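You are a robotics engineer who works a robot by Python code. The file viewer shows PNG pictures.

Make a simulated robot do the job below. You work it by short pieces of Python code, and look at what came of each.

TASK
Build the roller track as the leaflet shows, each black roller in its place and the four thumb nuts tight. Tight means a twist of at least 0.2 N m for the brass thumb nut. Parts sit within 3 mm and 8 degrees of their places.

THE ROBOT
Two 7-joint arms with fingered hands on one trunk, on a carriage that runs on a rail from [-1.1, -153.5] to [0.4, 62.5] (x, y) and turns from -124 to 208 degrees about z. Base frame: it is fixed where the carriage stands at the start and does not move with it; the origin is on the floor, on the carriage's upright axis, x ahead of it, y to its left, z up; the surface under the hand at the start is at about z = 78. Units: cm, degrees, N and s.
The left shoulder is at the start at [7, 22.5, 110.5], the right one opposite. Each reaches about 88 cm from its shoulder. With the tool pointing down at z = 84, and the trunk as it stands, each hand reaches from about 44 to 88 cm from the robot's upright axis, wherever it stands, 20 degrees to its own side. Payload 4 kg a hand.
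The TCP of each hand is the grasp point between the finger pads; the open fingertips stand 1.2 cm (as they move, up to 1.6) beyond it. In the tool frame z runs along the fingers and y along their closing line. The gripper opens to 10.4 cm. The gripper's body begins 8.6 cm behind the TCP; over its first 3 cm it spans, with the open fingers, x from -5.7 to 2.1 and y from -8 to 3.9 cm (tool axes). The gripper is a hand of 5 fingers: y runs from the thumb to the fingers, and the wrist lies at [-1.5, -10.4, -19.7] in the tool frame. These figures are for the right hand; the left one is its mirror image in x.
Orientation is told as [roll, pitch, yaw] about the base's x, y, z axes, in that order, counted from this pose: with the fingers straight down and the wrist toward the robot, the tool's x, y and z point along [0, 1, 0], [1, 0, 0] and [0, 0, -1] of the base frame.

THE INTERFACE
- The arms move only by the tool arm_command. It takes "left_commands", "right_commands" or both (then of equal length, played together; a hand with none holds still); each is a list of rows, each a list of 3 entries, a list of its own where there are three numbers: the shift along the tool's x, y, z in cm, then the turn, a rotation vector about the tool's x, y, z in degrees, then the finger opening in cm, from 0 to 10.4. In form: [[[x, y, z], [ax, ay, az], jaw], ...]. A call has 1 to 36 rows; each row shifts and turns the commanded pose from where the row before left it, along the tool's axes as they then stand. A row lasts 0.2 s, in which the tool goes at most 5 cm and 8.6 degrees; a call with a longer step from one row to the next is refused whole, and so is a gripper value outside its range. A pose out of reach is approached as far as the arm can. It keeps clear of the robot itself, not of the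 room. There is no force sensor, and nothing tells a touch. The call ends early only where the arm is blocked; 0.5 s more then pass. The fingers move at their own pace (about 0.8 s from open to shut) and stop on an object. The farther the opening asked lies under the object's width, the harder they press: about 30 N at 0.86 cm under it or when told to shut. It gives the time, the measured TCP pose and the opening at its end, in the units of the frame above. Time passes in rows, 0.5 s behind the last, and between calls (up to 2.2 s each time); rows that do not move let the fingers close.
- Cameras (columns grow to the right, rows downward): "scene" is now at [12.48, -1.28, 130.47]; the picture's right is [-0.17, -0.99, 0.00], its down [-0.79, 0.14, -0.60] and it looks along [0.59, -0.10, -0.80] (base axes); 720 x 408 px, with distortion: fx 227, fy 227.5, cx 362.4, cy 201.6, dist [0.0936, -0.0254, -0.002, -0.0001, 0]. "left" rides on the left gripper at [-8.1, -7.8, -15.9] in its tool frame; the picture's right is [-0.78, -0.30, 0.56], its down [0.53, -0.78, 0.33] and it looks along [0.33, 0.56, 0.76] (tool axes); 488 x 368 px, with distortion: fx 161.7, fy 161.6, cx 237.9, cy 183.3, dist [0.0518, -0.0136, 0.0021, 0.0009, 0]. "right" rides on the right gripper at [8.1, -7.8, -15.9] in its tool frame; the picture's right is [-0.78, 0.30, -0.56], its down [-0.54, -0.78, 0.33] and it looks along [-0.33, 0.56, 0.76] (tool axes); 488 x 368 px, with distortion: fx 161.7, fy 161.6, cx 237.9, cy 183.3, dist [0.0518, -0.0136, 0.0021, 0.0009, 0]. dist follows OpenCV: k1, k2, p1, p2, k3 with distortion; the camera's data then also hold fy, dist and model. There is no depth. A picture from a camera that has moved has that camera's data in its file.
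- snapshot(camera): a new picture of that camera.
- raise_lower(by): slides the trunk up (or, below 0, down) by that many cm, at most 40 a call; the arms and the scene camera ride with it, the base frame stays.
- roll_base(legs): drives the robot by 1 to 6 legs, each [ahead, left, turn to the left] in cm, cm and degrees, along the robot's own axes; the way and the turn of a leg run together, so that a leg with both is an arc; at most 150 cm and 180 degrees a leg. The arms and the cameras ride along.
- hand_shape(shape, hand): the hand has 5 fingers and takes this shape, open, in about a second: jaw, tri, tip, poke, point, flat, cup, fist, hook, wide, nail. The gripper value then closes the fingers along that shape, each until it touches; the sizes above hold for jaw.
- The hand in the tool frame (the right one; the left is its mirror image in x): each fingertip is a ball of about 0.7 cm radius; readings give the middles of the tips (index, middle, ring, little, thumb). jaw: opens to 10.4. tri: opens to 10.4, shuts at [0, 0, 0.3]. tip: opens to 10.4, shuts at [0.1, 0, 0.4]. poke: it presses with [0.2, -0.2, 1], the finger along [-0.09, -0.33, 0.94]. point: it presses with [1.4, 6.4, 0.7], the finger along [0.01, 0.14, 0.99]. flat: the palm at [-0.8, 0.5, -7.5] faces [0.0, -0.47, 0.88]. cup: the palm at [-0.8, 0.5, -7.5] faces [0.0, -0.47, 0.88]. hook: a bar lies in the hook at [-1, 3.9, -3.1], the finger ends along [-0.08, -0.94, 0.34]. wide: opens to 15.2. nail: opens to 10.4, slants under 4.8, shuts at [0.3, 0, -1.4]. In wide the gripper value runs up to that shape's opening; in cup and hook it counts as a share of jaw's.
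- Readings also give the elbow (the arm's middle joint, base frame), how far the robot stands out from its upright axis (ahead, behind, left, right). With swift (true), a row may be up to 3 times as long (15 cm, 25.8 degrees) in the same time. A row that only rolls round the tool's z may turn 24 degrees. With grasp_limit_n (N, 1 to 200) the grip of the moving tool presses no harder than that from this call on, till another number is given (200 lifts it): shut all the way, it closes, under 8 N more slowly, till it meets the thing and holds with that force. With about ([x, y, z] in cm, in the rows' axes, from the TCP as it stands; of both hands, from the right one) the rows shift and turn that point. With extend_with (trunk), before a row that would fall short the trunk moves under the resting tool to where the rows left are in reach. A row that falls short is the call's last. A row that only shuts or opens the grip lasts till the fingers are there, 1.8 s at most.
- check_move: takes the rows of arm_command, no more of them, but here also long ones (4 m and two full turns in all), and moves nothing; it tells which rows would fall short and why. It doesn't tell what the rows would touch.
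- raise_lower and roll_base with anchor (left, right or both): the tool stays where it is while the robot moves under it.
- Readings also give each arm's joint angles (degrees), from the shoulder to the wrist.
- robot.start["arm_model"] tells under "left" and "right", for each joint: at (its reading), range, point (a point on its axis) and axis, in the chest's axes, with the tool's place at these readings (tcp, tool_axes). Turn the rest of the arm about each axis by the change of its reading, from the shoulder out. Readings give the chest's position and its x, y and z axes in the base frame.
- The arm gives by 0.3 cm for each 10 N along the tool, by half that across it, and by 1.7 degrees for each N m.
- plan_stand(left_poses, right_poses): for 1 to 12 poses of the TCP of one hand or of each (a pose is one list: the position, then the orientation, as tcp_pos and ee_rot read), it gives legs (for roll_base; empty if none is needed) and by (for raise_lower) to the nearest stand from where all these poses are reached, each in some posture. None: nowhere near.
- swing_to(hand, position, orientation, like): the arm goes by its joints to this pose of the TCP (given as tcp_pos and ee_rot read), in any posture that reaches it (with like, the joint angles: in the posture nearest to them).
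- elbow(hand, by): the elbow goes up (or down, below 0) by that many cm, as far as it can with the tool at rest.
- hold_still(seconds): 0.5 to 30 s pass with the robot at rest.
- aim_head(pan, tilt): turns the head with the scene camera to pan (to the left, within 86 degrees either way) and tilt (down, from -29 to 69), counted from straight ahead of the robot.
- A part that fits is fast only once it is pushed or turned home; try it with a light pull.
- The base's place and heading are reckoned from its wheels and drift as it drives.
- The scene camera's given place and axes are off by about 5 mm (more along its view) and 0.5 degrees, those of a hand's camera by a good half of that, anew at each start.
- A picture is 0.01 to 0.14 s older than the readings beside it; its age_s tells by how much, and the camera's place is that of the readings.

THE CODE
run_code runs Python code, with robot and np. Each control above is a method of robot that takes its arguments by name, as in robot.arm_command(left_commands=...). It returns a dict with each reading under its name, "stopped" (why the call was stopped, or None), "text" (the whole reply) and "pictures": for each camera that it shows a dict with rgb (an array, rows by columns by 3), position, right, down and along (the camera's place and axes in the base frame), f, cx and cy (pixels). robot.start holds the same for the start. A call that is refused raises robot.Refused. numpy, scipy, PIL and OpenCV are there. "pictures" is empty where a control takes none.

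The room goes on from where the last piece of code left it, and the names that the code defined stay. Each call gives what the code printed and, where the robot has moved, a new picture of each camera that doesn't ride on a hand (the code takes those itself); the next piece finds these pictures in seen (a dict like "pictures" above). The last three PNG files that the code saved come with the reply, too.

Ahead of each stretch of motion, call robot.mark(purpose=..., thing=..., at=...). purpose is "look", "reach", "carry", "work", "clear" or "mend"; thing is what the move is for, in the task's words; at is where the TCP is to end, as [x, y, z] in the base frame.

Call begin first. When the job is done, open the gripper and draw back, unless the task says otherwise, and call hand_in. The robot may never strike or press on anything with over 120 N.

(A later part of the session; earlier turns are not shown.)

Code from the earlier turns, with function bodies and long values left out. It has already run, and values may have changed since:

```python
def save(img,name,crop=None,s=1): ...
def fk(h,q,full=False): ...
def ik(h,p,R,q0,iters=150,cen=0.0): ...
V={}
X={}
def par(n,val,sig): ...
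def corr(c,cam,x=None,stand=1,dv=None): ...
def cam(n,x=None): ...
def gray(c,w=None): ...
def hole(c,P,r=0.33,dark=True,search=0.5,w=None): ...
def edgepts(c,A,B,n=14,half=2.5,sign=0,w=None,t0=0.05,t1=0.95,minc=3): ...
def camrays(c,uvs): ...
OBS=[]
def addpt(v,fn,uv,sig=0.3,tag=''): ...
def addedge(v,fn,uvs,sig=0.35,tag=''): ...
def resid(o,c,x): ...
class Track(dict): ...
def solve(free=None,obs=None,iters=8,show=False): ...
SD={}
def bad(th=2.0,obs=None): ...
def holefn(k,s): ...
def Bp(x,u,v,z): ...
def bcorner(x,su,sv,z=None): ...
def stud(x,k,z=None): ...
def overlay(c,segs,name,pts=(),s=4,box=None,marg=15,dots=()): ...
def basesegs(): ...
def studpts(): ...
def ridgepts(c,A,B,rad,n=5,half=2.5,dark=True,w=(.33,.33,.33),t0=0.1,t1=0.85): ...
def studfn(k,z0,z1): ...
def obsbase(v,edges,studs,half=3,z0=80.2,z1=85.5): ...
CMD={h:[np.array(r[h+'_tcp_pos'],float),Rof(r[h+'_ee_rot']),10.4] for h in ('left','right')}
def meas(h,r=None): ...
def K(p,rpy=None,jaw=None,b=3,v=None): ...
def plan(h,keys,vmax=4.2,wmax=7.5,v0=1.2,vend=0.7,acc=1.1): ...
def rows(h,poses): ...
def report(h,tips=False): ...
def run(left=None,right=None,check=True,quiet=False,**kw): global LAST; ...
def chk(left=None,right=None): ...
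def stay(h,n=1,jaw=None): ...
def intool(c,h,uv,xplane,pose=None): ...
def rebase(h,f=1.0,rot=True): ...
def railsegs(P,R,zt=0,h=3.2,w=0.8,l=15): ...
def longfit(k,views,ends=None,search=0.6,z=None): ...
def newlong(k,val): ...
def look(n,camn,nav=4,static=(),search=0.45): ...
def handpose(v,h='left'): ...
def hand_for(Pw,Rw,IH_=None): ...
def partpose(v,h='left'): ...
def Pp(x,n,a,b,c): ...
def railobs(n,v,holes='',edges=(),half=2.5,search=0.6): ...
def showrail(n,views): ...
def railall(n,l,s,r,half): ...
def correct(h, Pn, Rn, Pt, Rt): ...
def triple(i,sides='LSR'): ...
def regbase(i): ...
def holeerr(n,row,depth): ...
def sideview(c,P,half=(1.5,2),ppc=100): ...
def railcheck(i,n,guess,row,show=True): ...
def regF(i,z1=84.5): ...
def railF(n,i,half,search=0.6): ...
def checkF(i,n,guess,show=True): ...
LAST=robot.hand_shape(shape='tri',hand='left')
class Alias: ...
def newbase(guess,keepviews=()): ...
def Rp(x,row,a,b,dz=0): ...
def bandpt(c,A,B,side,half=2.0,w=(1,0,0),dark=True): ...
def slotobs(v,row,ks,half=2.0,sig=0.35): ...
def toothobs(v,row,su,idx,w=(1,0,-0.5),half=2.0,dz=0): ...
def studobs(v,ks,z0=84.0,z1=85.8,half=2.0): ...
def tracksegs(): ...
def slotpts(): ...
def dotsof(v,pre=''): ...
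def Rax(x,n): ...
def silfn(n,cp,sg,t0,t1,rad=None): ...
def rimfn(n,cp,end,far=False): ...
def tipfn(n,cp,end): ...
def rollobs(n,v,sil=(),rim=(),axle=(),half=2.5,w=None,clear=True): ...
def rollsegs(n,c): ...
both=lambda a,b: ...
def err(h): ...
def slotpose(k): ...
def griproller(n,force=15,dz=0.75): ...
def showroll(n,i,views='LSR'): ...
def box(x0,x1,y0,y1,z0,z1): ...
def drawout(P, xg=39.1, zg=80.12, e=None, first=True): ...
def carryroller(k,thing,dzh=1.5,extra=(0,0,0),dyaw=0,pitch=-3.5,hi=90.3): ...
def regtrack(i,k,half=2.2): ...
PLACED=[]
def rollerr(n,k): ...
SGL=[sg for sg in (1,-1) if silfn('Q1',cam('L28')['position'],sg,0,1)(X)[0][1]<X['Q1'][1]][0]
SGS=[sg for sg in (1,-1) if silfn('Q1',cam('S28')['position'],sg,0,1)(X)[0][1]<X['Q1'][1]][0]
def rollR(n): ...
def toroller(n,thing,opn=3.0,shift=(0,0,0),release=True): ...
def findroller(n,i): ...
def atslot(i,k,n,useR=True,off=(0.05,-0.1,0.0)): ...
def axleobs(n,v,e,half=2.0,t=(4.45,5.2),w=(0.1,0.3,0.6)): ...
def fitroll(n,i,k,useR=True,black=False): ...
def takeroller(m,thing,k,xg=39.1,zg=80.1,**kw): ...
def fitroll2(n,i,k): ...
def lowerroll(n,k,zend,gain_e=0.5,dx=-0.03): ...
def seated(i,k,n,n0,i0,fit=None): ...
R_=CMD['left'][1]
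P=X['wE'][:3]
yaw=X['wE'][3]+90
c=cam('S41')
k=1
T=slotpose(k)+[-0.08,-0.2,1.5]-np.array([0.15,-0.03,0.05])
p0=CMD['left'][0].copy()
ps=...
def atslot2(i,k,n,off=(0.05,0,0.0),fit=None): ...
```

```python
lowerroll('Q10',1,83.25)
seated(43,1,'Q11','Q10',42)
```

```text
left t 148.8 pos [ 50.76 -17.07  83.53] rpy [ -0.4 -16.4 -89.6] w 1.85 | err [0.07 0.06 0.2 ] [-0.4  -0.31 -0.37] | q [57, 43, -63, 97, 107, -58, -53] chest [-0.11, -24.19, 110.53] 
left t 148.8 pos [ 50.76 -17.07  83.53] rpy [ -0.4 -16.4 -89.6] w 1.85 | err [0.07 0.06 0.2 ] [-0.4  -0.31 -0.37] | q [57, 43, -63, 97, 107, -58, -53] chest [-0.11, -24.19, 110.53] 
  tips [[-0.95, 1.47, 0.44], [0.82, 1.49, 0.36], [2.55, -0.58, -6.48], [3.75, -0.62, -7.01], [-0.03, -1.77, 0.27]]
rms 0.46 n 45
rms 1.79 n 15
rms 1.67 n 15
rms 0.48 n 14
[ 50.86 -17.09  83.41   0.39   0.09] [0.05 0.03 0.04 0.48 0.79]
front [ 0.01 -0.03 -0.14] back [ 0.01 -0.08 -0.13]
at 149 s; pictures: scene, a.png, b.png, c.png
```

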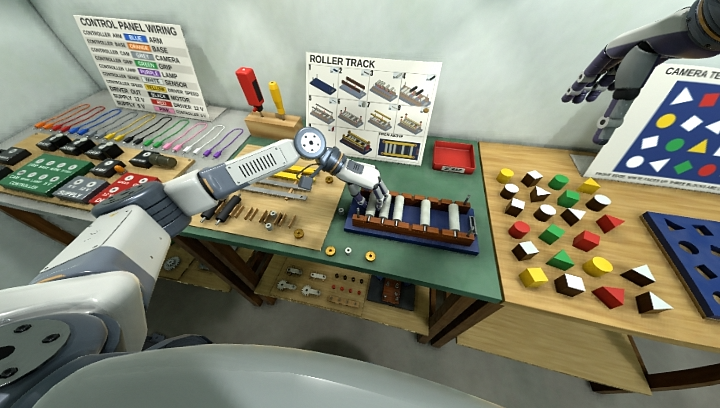

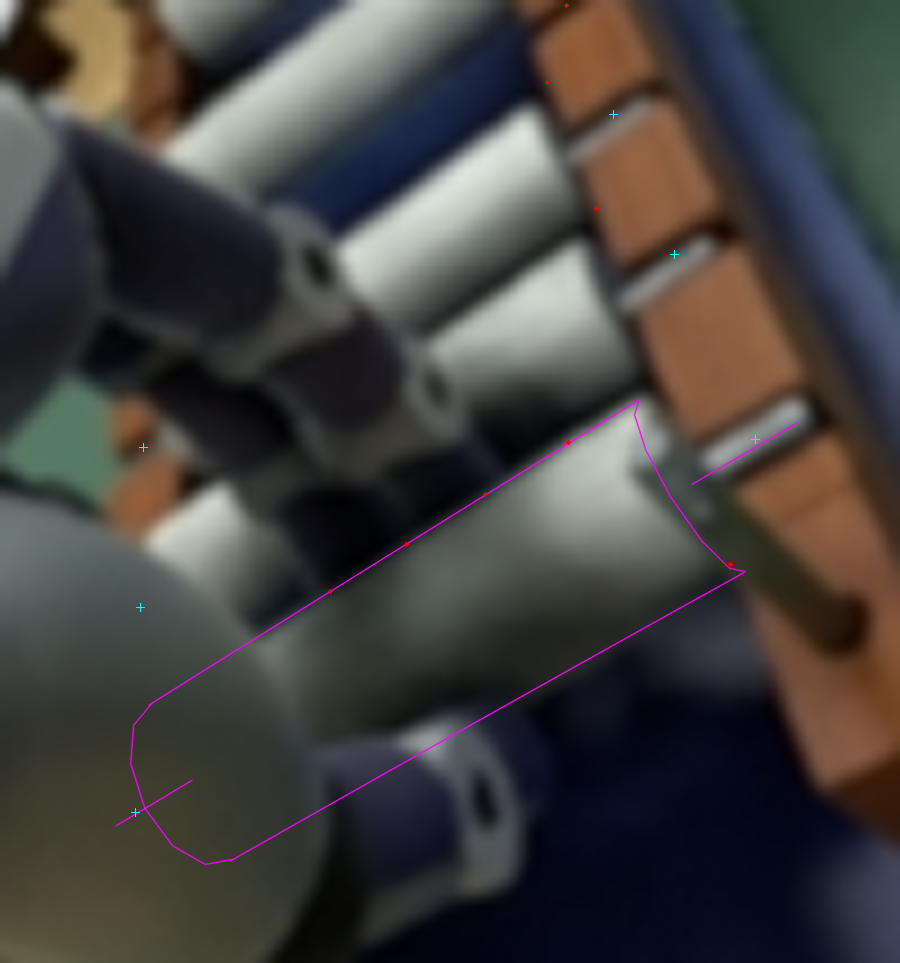

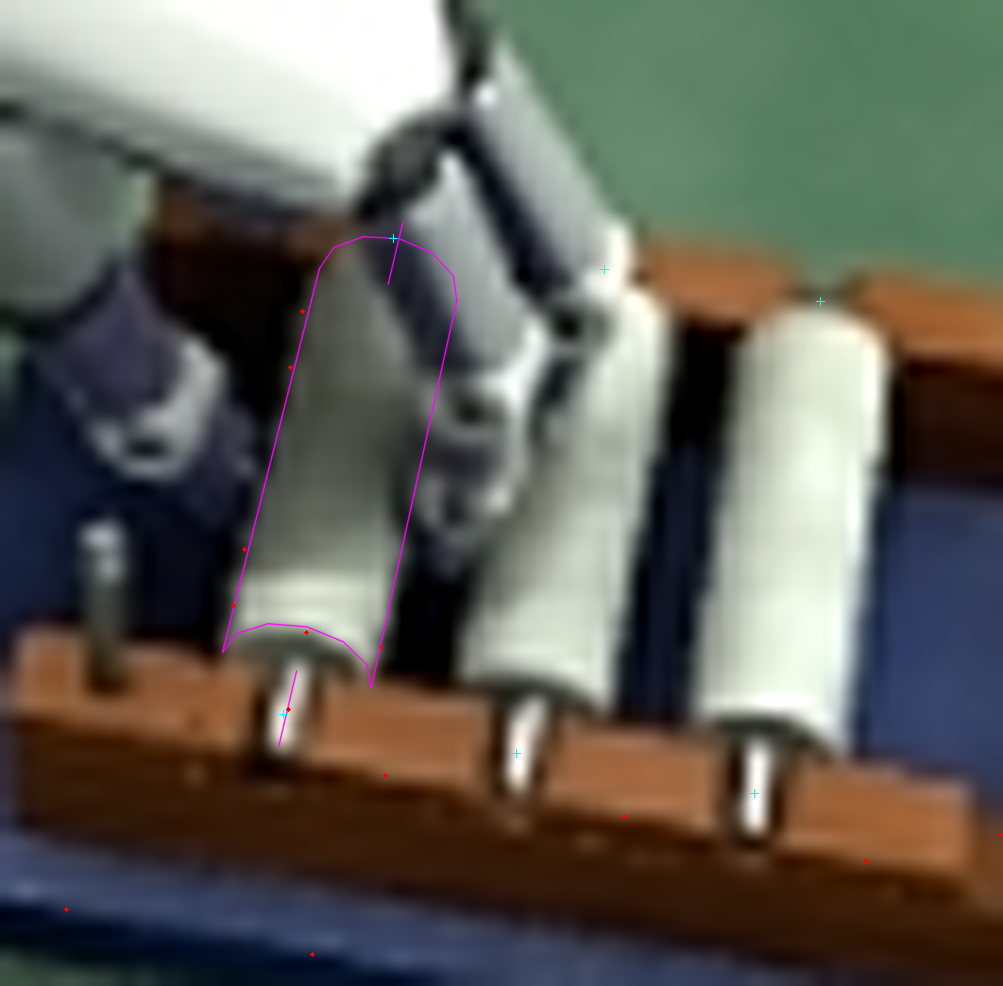

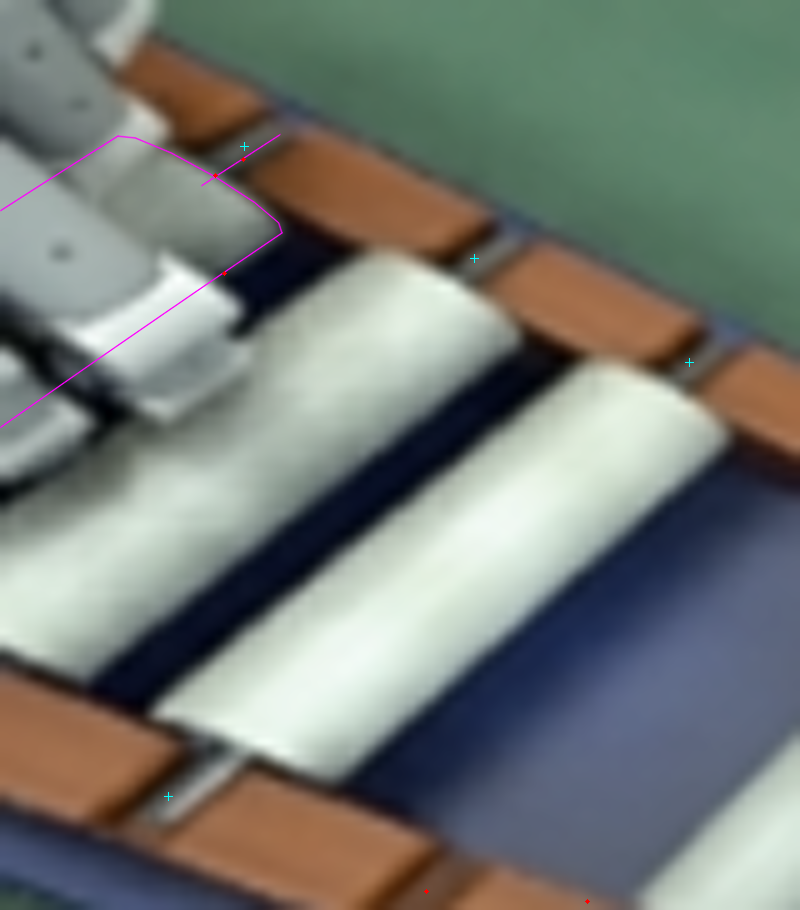

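```python
PLACED.append(1)
robot.mark(purpose='clear',thing='white roller',at=[50.7,-16.9,90])
p0=CMD['left'][0].copy();R_=CMD['left'][1]
run([(p0+[0,0.1,0.08],R_,2.7),(p0+[0,0.25,0.2],R_,2.7)],quiet=True)
toroller('bA','first black roller',release=False);m=findroller('bA',44)
```

```text
16 rows: every row is in reach
left fingertips at the last pose, as now bent (base frame): [[42.6, 20.7, 83.1], [44.4, 20.7, 83.2], [46.0, 23.5, 89.8], [47.2, 23.6, 90.3], [43.5, 24.7, 82.9]]
left t 153.3 pos [43.51 22.65 83.41] rpy [  0.1  -3.9 -90.4] w 2.88 | err [ 0.24  0.02 -0.15] [-0.4  -0.1   0.01] | q [51, 80, -58, 80, 126, -86, -96] chest [-0.13, -24.21, 110.39] 
rms 0.0 n 1
rms 0.01 n 1
bA [43.45 22.65 79.99 -0.28  0.  ] -> [43.45 22.73 79.99 -0.28  0.  ] [1.   0.08 0.03 1.   0.05]
at 153 s; pictures: scene, a.png, b.png
```

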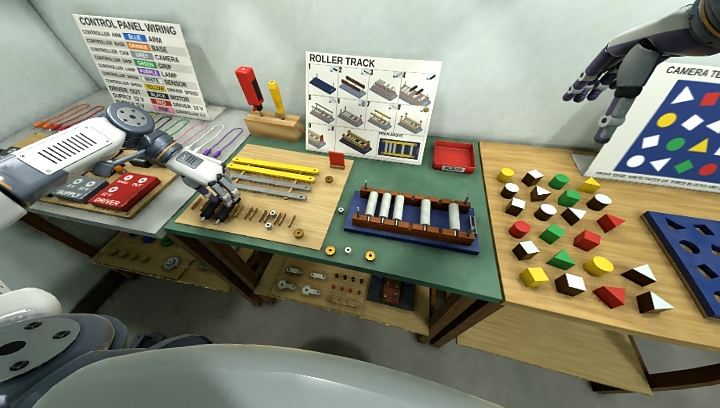

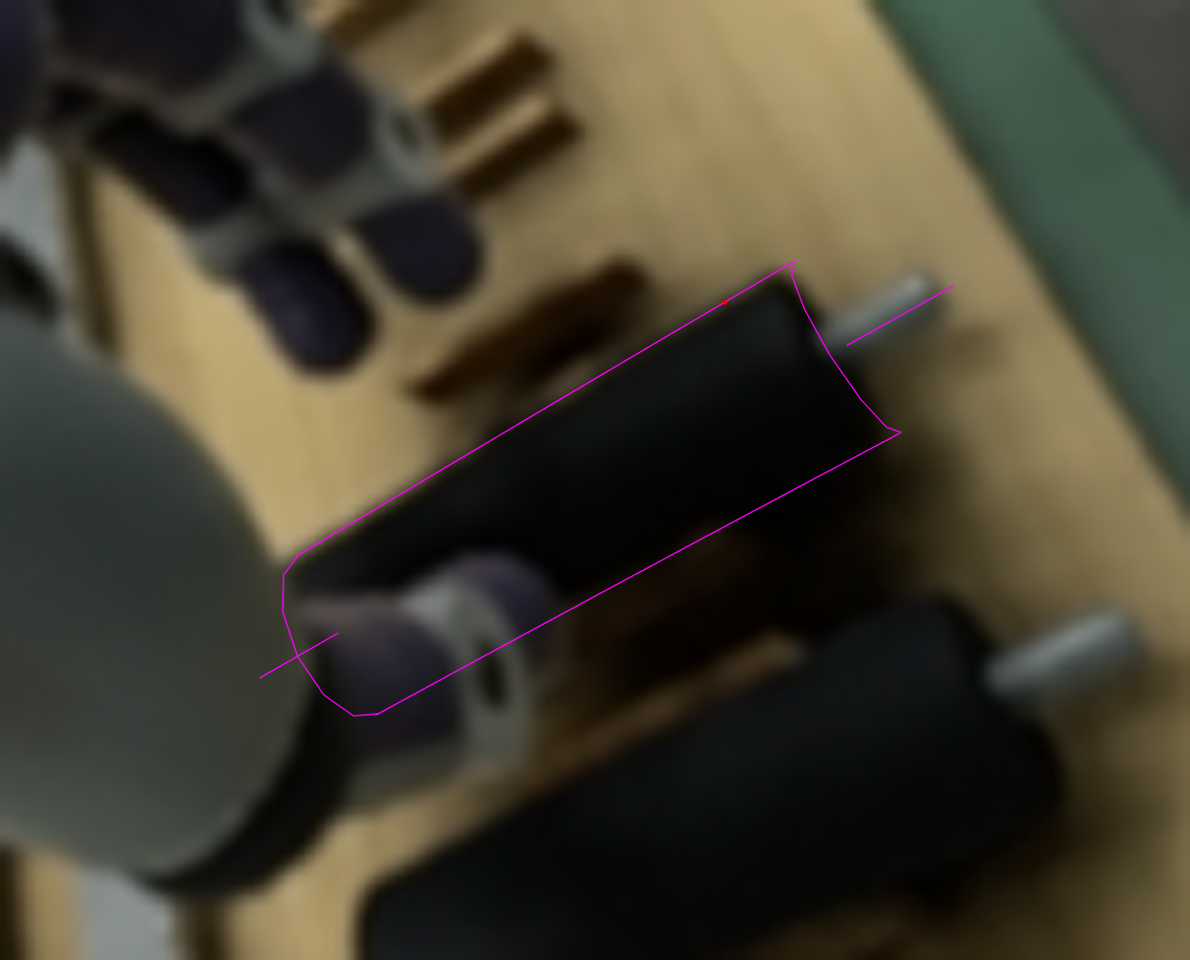

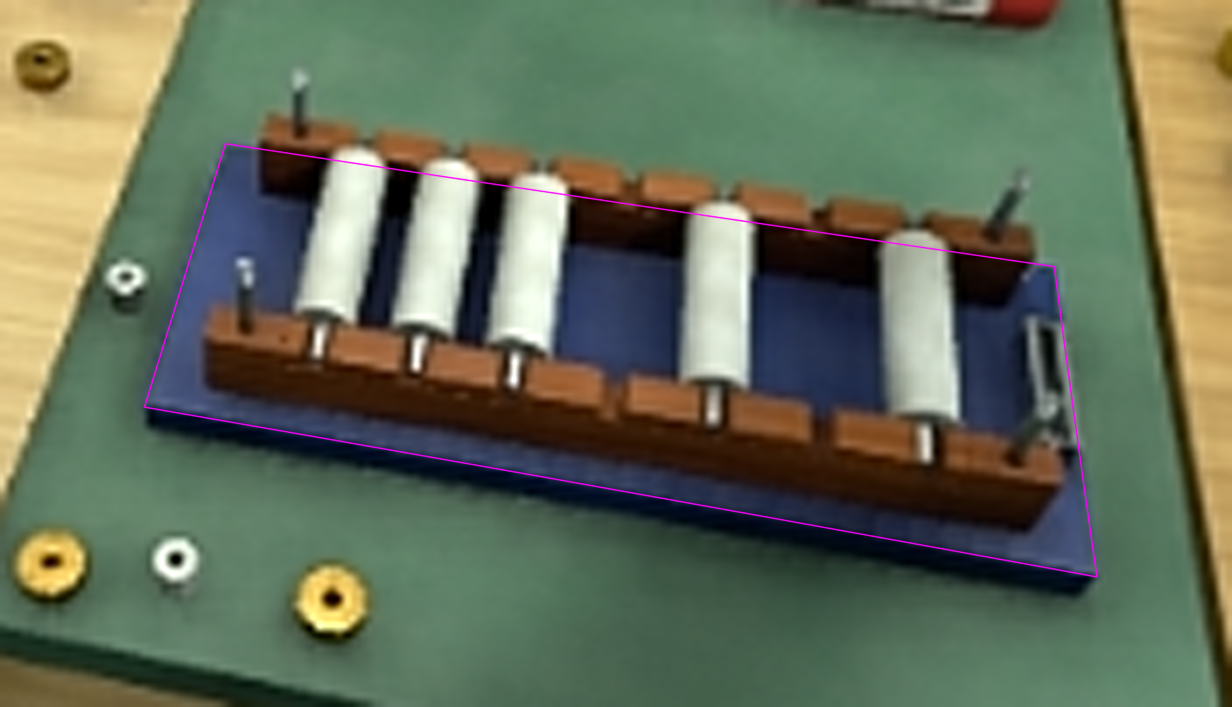

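```python
import inspect
print(meas('left'), CMD['left'])
```

```text
(array([43.51, 22.65, 83.41]), array([[ 1.  , -0.01,  0.  ],
       [-0.01, -1.  , -0.07],
       [ 0.  ,  0.07, -1.  ]])) [array([43.27, 22.63, 83.56]), array([[ 1.  , -0.01, -0.  ],
       [-0.01, -1.  , -0.06],
       [-0.  ,  0.06, -1.  ]]), 3.0]
at 153 s; pictures: none, as the robot has not moved
```

```python
triple(45)
print(X[m], X['bA'], X['bB'])
save(V['S45']['c']['rgb'],'a.png',s=2)
save(V['L45']['c']['rgb'],'b.png',s=3)
save(V['R45']['c']['rgb'],'c.png',s=3)
```

```text
[43.45 22.73 79.99 -0.28  0.  ] [43.45 22.65 79.99 -0.28  0.  ] [43.48 26.95 79.94 -0.02  0.  ]
at 153 s; pictures: a.png, b.png, c.png
```

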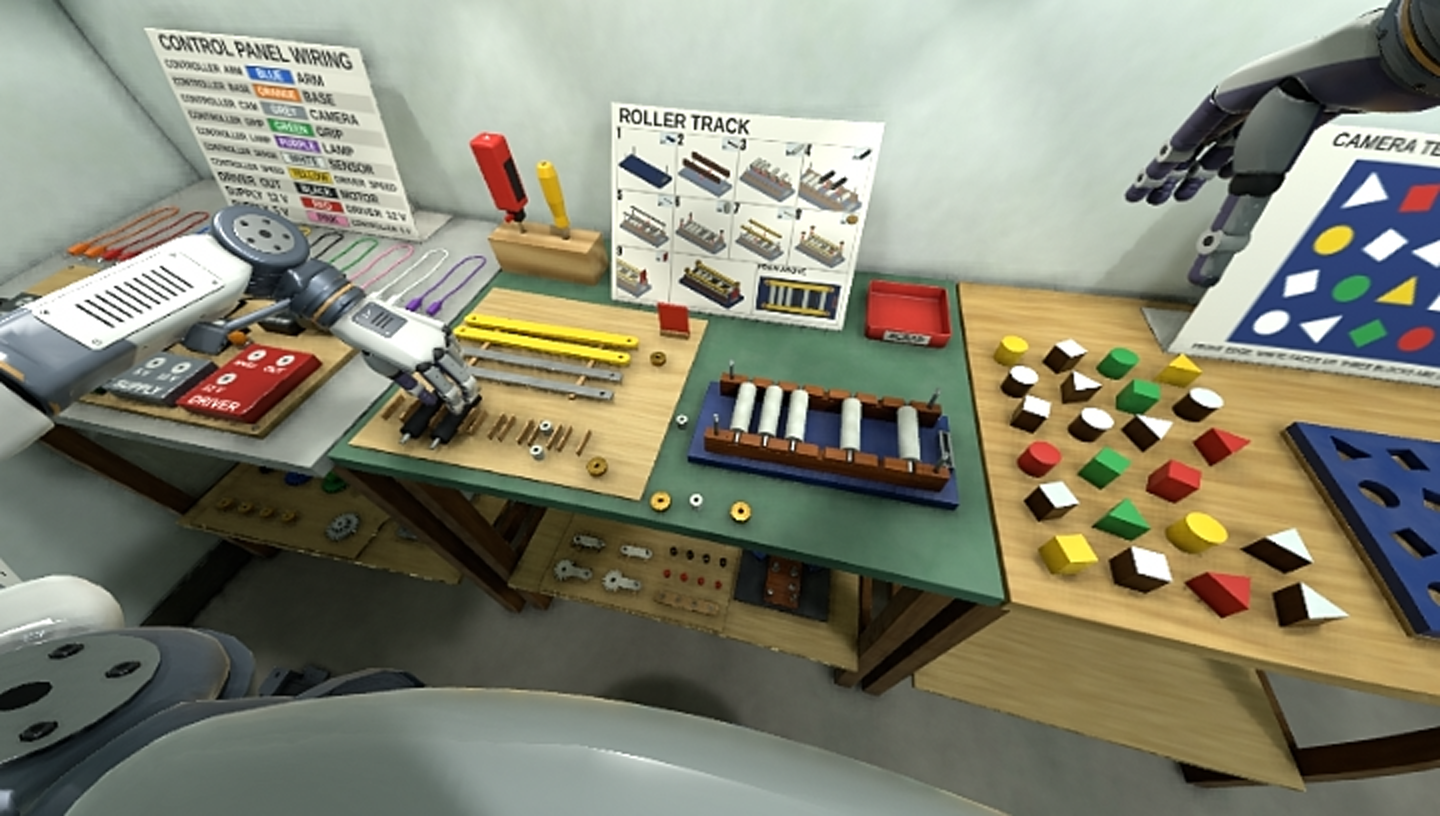

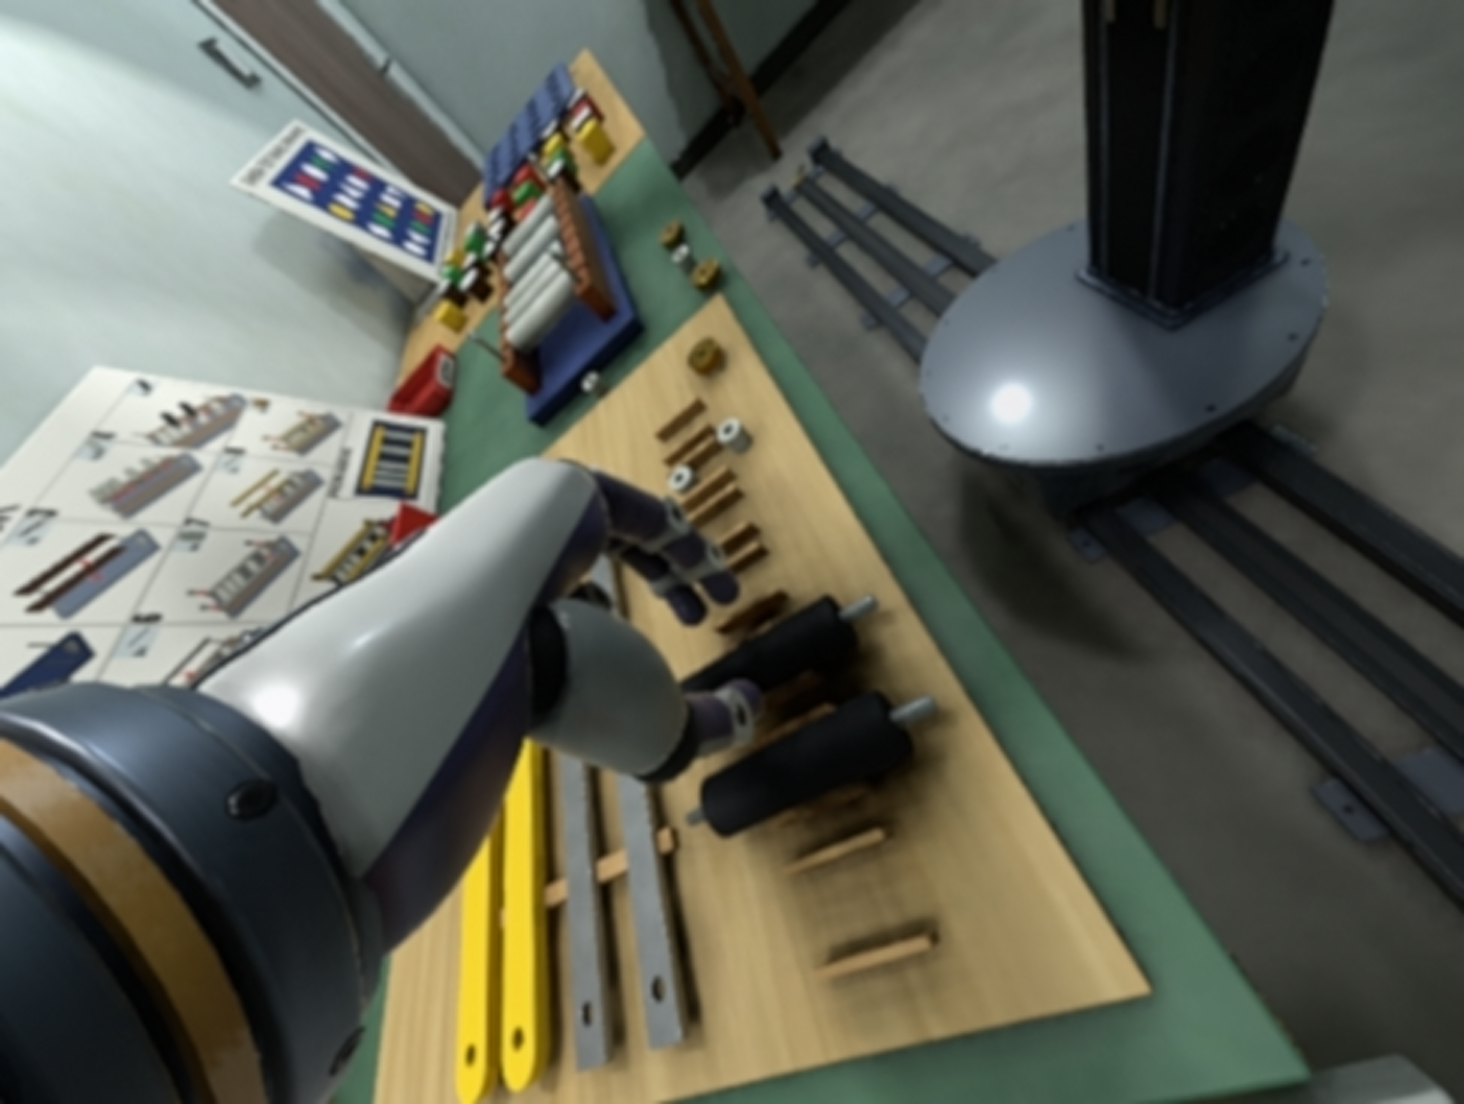

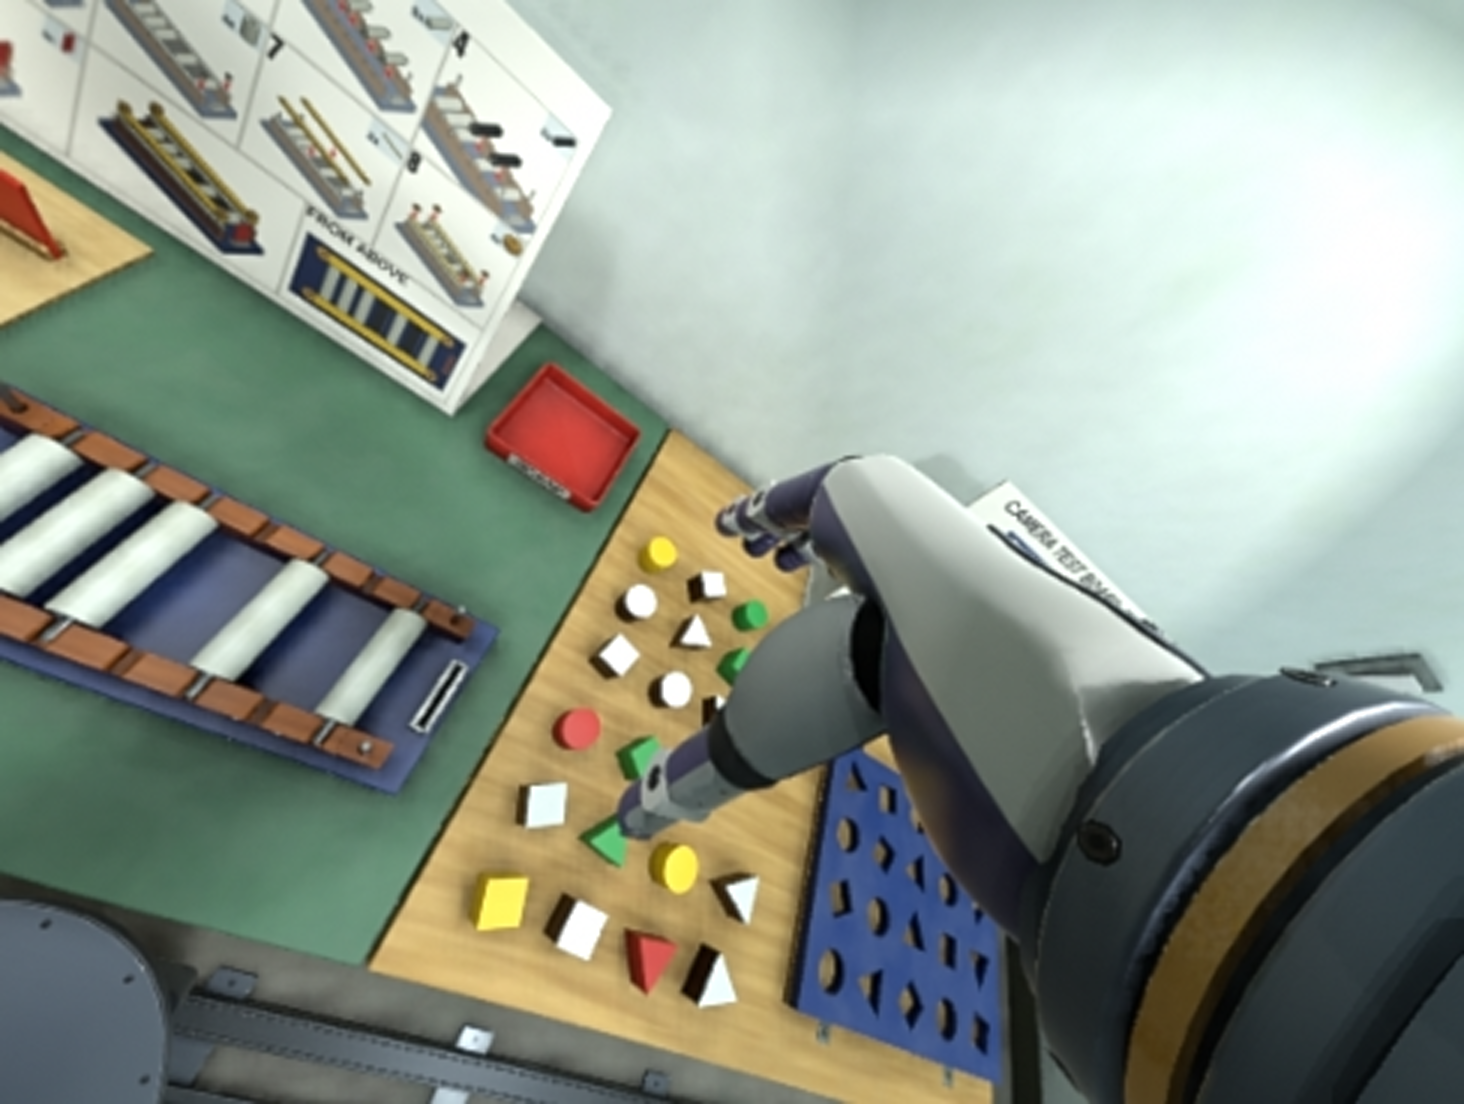

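```python
OBS[:]=[o for o in OBS if o[0][1:]!='45']
def takeroller(m,thing,k,xg=39.1,zg=80.1,**kw):
    P=X[m][:3].copy();robot.mark(purpose='work',thing=thing+': draw it out of its cradle',at=[xg,round(P[1],1),80.1])
    drawout(P,xg,zg,e=0.5*err('left')+0.5*np.array([0.15,-0.0,-0.22]))
    assert meas('left')[0][2]<80.3
    run(stay('left',1,0.0),grasp_limit_n=12,quiet=True);w=LAST['left_grip_width'];print('width',w);assert w>1.7
    carryroller(k,thing+' into slot %d'%k,**kw)
X[m][:2]=[43.53,22.70]
takeroller(m,'black roller',6,extra=(-0.08,0,0.35),dyaw=-1,pitch=-2)
```

```text
left t 157.5 pos [39.05 22.4  80.05] rpy [  0.1  -3.8 -90.5] w 2.59 | err [ 0.14 -0.22 -0.24] [-0.3  -0.1  -0.09] | q [43, 86, -60, 87, 130, -78, -102] chest [-0.14, -24.22, 110.39] 
left t 157.5 pos [39.05 22.4  80.05] rpy [  0.1  -3.8 -90.5] w 2.59 | err [ 0.14 -0.22 -0.24] [-0.3  -0.1  -0.09] | q [43, 86, -60, 87, 130, -78, -102] chest [-0.14, -24.22, 110.39] 
  tips [[-0.89, 2.03, 0.4], [0.93, 2.13, 0.4], [2.49, -0.61, -5.59], [3.69, -0.83, -6.16], [-0.02, -2.12, 0.23]]
width 1.76
21 rows: every row is in reach
left fingertips at the last pose, as now bent (base frame): [[49.9, -36.5, 85.3], [51.7, -36.5, 85.3], [53.3, -34.0, 91.6], [54.4, -33.9, 92.2], [50.8, -33.2, 85.2]]
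left t 163.4 pos [ 50.92 -35.03  85.58] rpy [  0.1  -2.4 -90.7] w 1.79 | err [ 0.15 -0.19  0.01] [-0.4  -0.1  -0.34] | q [69, 14, -71, 86, 85, -65, -26] chest [-0.2, -24.25, 110.71] 
left t 163.4 pos [ 50.92 -35.03  85.58] rpy [  0.1  -2.4 -90.7] w 1.79 | err [ 0.15 -0.19  0.01] [-0.4  -0.1  -0.34] | q [69, 14, -71, 86, 85, -65, -26] chest [-0.2, -24.25, 110.71] 
  tips [[-0.9, 1.52, 0.37], [0.82, 1.59, 0.36], [2.48, -0.34, -6.56], [3.7, -0.52, -7.11], [-0.06, -1.8, 0.29]]
at 163 s; pictures: scene
```

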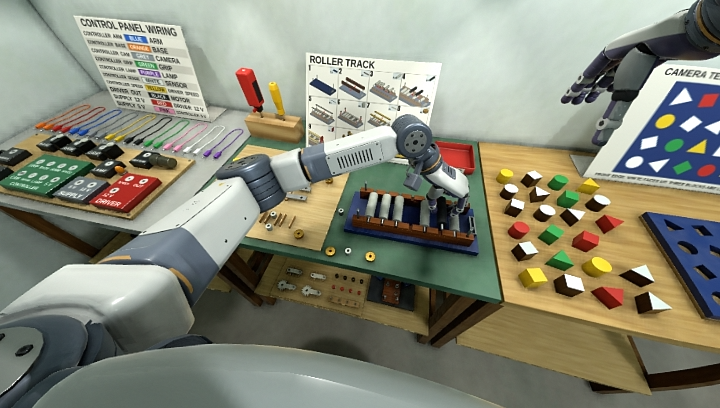

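```python
i=46;k=6;n='K6'
triple(i);p,R=handpose('L%d'%i);regtrack(i,k);solve(free=['v_L%d'%i,'v_S%d'%i,'v_R%d'%i],obs=[o for o in OBS if o[0][1:]==str(i)])
bad(obs=[o for o in OBS if o[0][1:]==str(i)])
print([X['v_'+s+str(i)] for s in 'LSR'])
p,R=handpose('L%d'%i)
par(n,np.r_[p+np.array([0.05,0.1,0]),X['base'][2],0],[.5,.5,.15,5,2]);rollerr(n,k);showroll(n,i)
```

```text
rms 0.45 n 45
[array([-0.04,  0.04, -0.03,  0.02,  0.03,  0.02]), array([ 0.01,  0.01,  0.  ,  0.01, -0.02,  0.01]), array([ 0.  , -0.03,  0.02, -0.04, -0.  ,  0.01])]
front [-0.13  0.07  2.  ] back [-0.12  0.05  2.  ]
at 163 s; pictures: a.png, b.png, c.png
```

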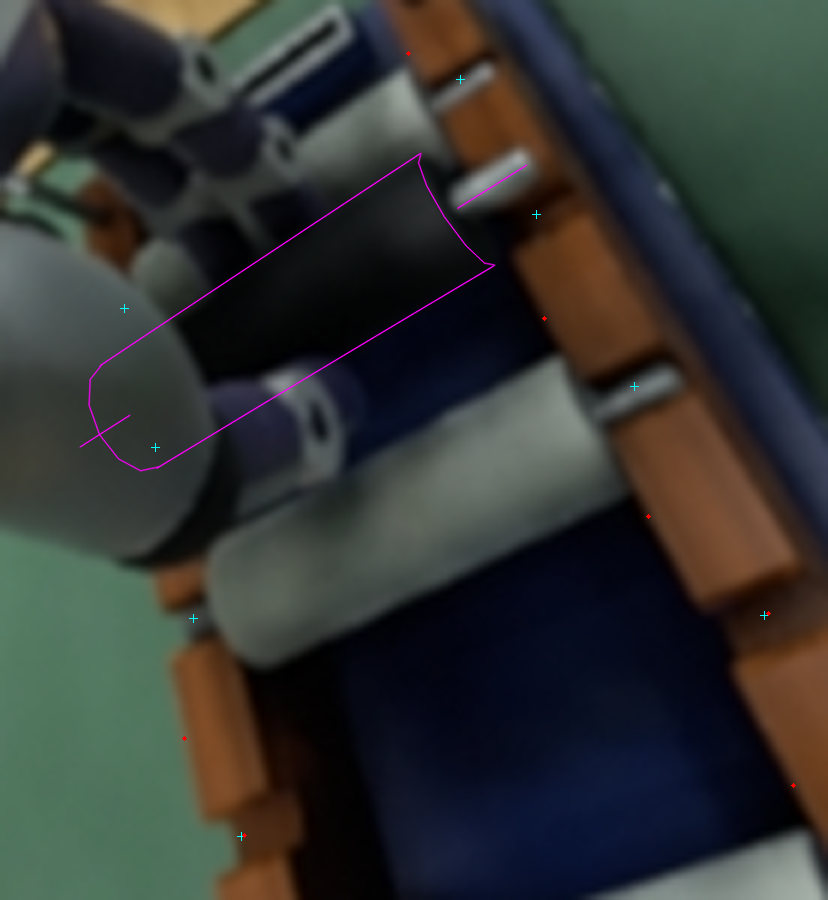

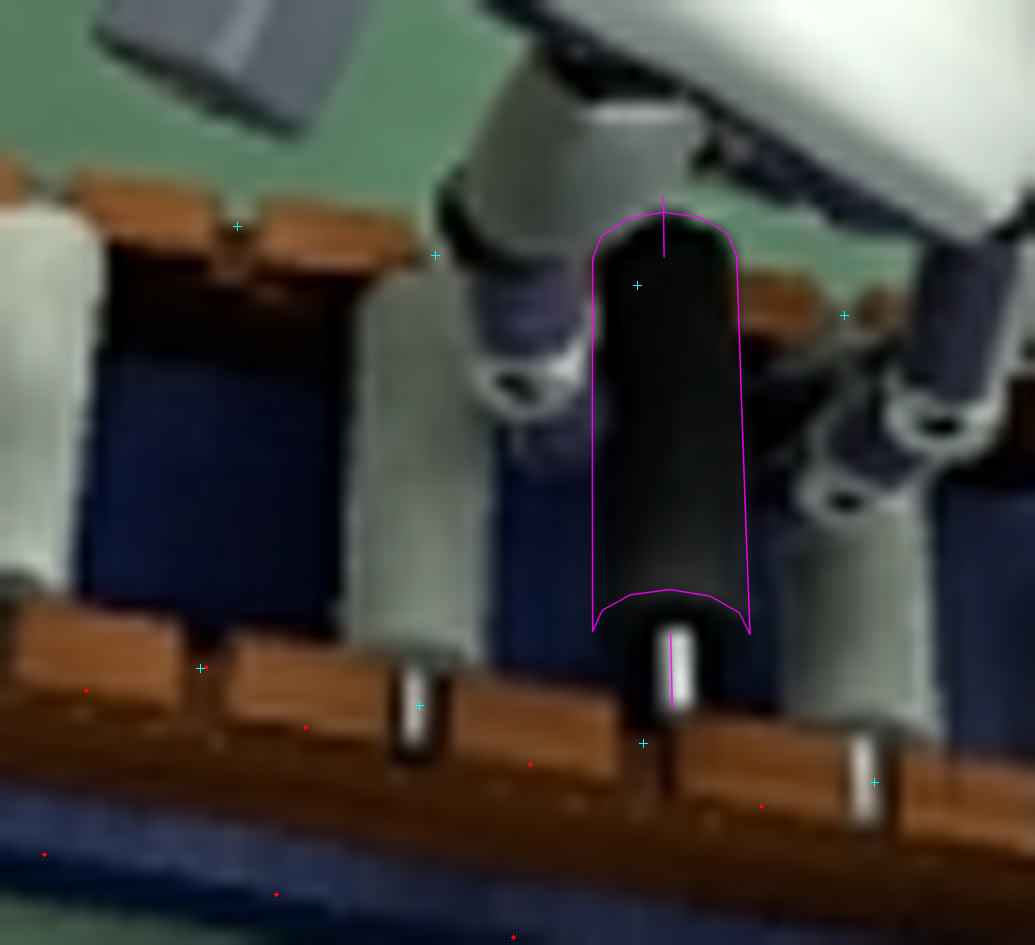

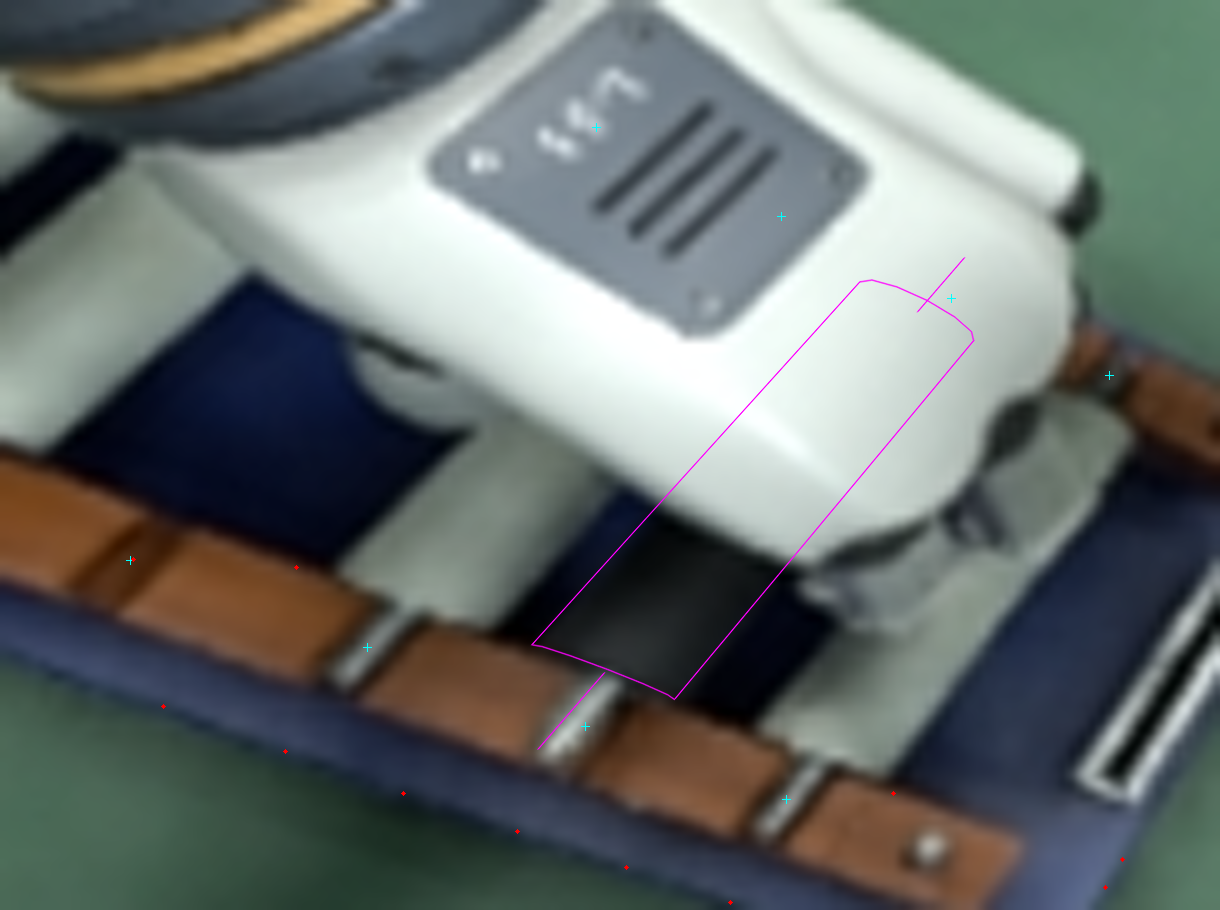

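```python
def fitblack(n,i,k,useR=True,extra=None):
    for half in (2.5,1.8,1.3):
        rollobs(n,'L%d'%i,[(-SGL,-3.8,-2.2)],[],[],half=half,w=(.33,.33,.33));axleobs(n,'L%d'%i,-1,half+0.5)
        rollobs(n,'S%d'%i,[(SGS,1.0,3.6),(-SGS,2.6,3.7)],[],[],half=min(half,1.5),w=(.33,.33,.33));axleobs(n,'S%d'%i,-1)
        if useR: rollobs(n,'R%d'%i,[],[-1],[],half=min(half,2));axleobs(n,'R%d'%i,-1)
        if extra: extra(half)
        solve(free=[n],obs=[o for o in OBS if o[5].startswith(n+'_')])
    print(X[n],SD[n]);rollerr(n,k)
fitblack(n,i,k);bad(1.5,obs=[o for o in OBS if o[5].startswith(n+'_')]);showroll(n,i)
```

```text
rms 0.67 n 6
rms 0.76 n 6
rms 0.71 n 6
[ 50.83 -34.98  85.44   1.62   1.4 ] [0.05 0.06 0.12 0.73 1.44]
front [-0.21 -0.11  1.77] back [-0.22  0.04  2.02]
at 163 s; pictures: a.png, b.png, c.png
```

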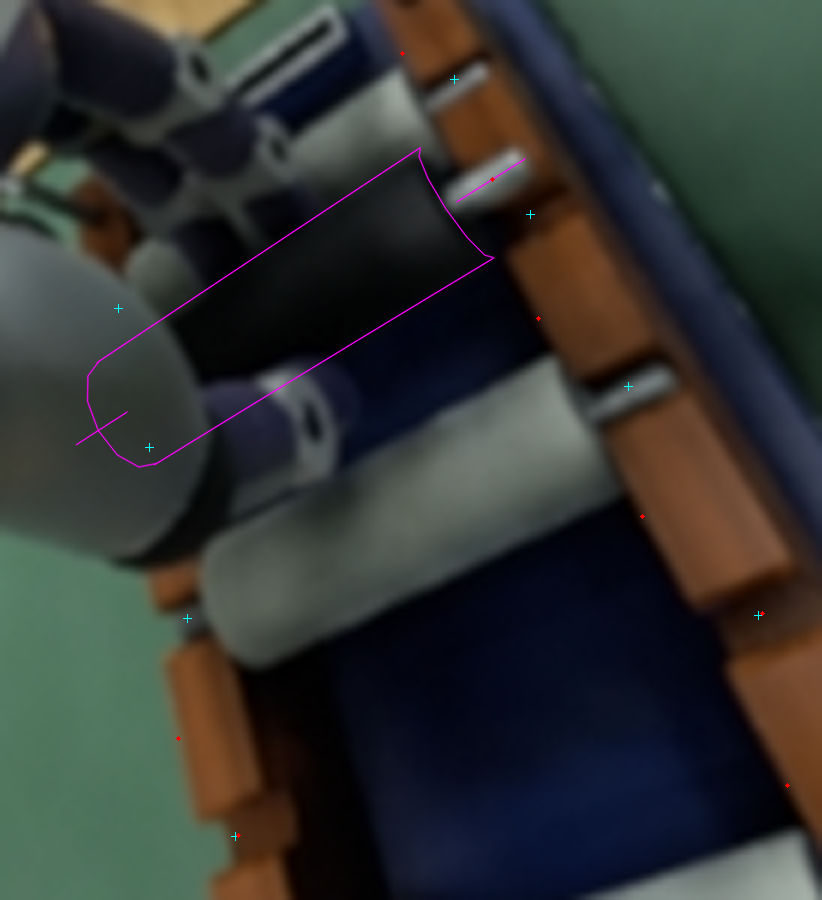

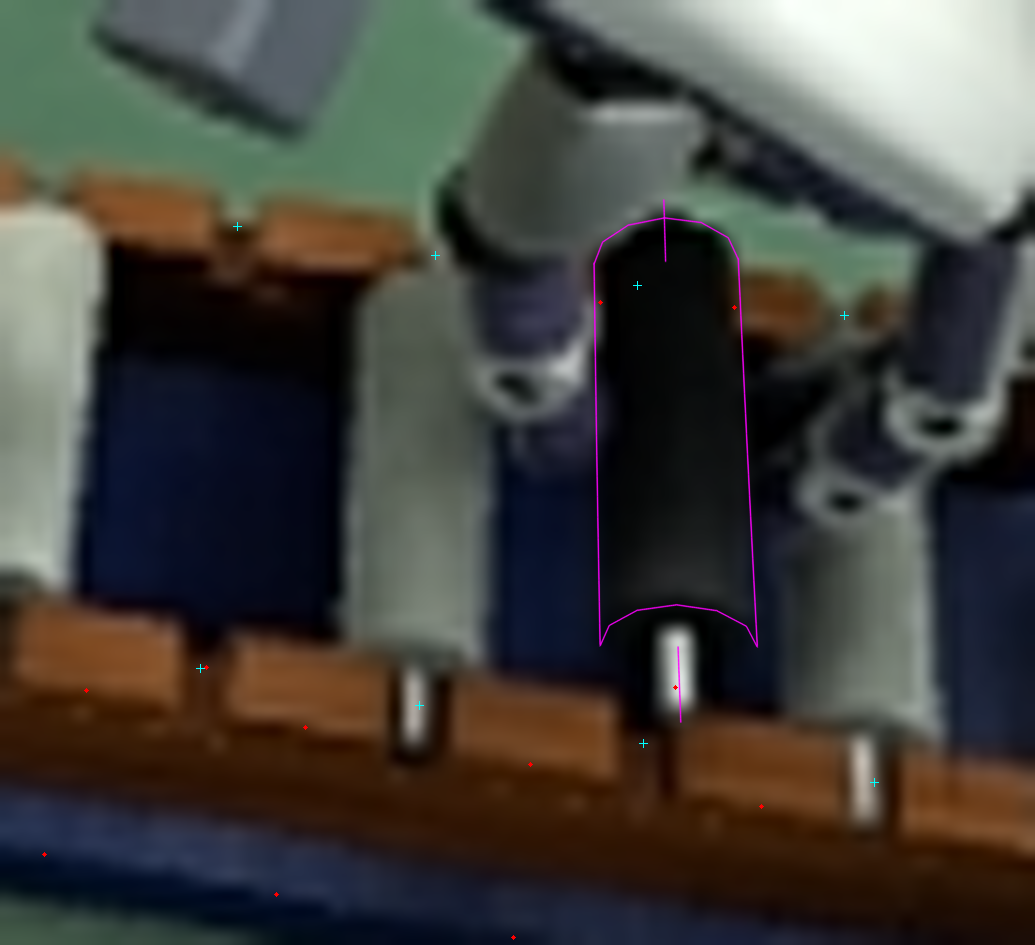

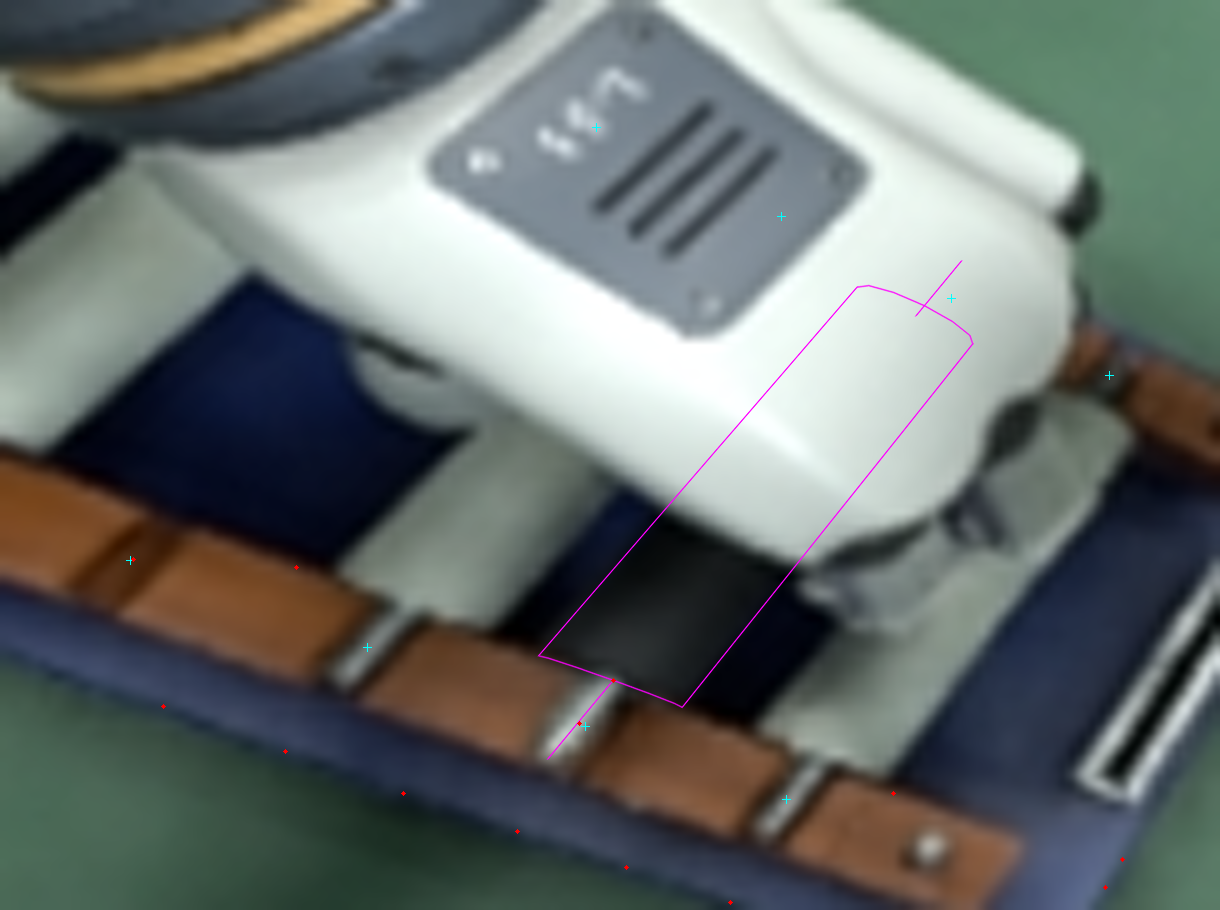

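```python
X[n][0]=50.88;X[n][2]=85.5;X[n][4]=0.3
robot.mark(purpose='carry',thing='black roller into slot 6',at=[round(float(a),1) for a in slotpose(6)])
lowerroll(n,6,X['z_rt'][0]+0.65,dx=0.0)
i=47;triple(i);p,R=handpose('L%d'%i);p_,R_=handpose('L46');n0=n;n='K6b'
regtrack(i,k);solve(free=['v_L%d'%i,'v_S%d'%i,'v_R%d'%i],obs=[o for o in OBS if o[0][1:]==str(i)]);p,R=handpose('L%d'%i)
par(n,np.r_[p+R@R_.T@(X[n0][:3]-p_),X['base'][2],0],[.5,.5,.15,5,2]);rollerr(n,k);showroll(n,i)
```

```text
left t 164.5 pos [ 51.08 -35.02  84.34] rpy [  0.   -2.4 -91.7] w 1.82 | err [ 0.15 -0.21  0.07] [-0.4  -0.14 -0.36] | q [68, 13, -72, 85, 85, -65, -29] chest [-0.19, -24.25, 110.71] 
left t 164.5 pos [ 51.08 -35.02  84.34] rpy [  0.   -2.4 -91.7] w 1.82 | err [ 0.15 -0.21  0.07] [-0.4  -0.14 -0.36] | q [68, 13, -72, 85, 85, -65, -29] chest [-0.19, -24.25, 110.71] 
  tips [[-0.9, 1.52, 0.37], [0.82, 1.59, 0.36], [2.48, -0.34, -6.56], [3.7, -0.52, -7.11], [-0.06, -1.8, 0.29]]
rms 0.44 n 45
front [ 0.07 -0.15  0.8 ] back [ 0.07 -0.16  0.8 ]
at 165 s; pictures: scene, a.png, b.png, c.png
```

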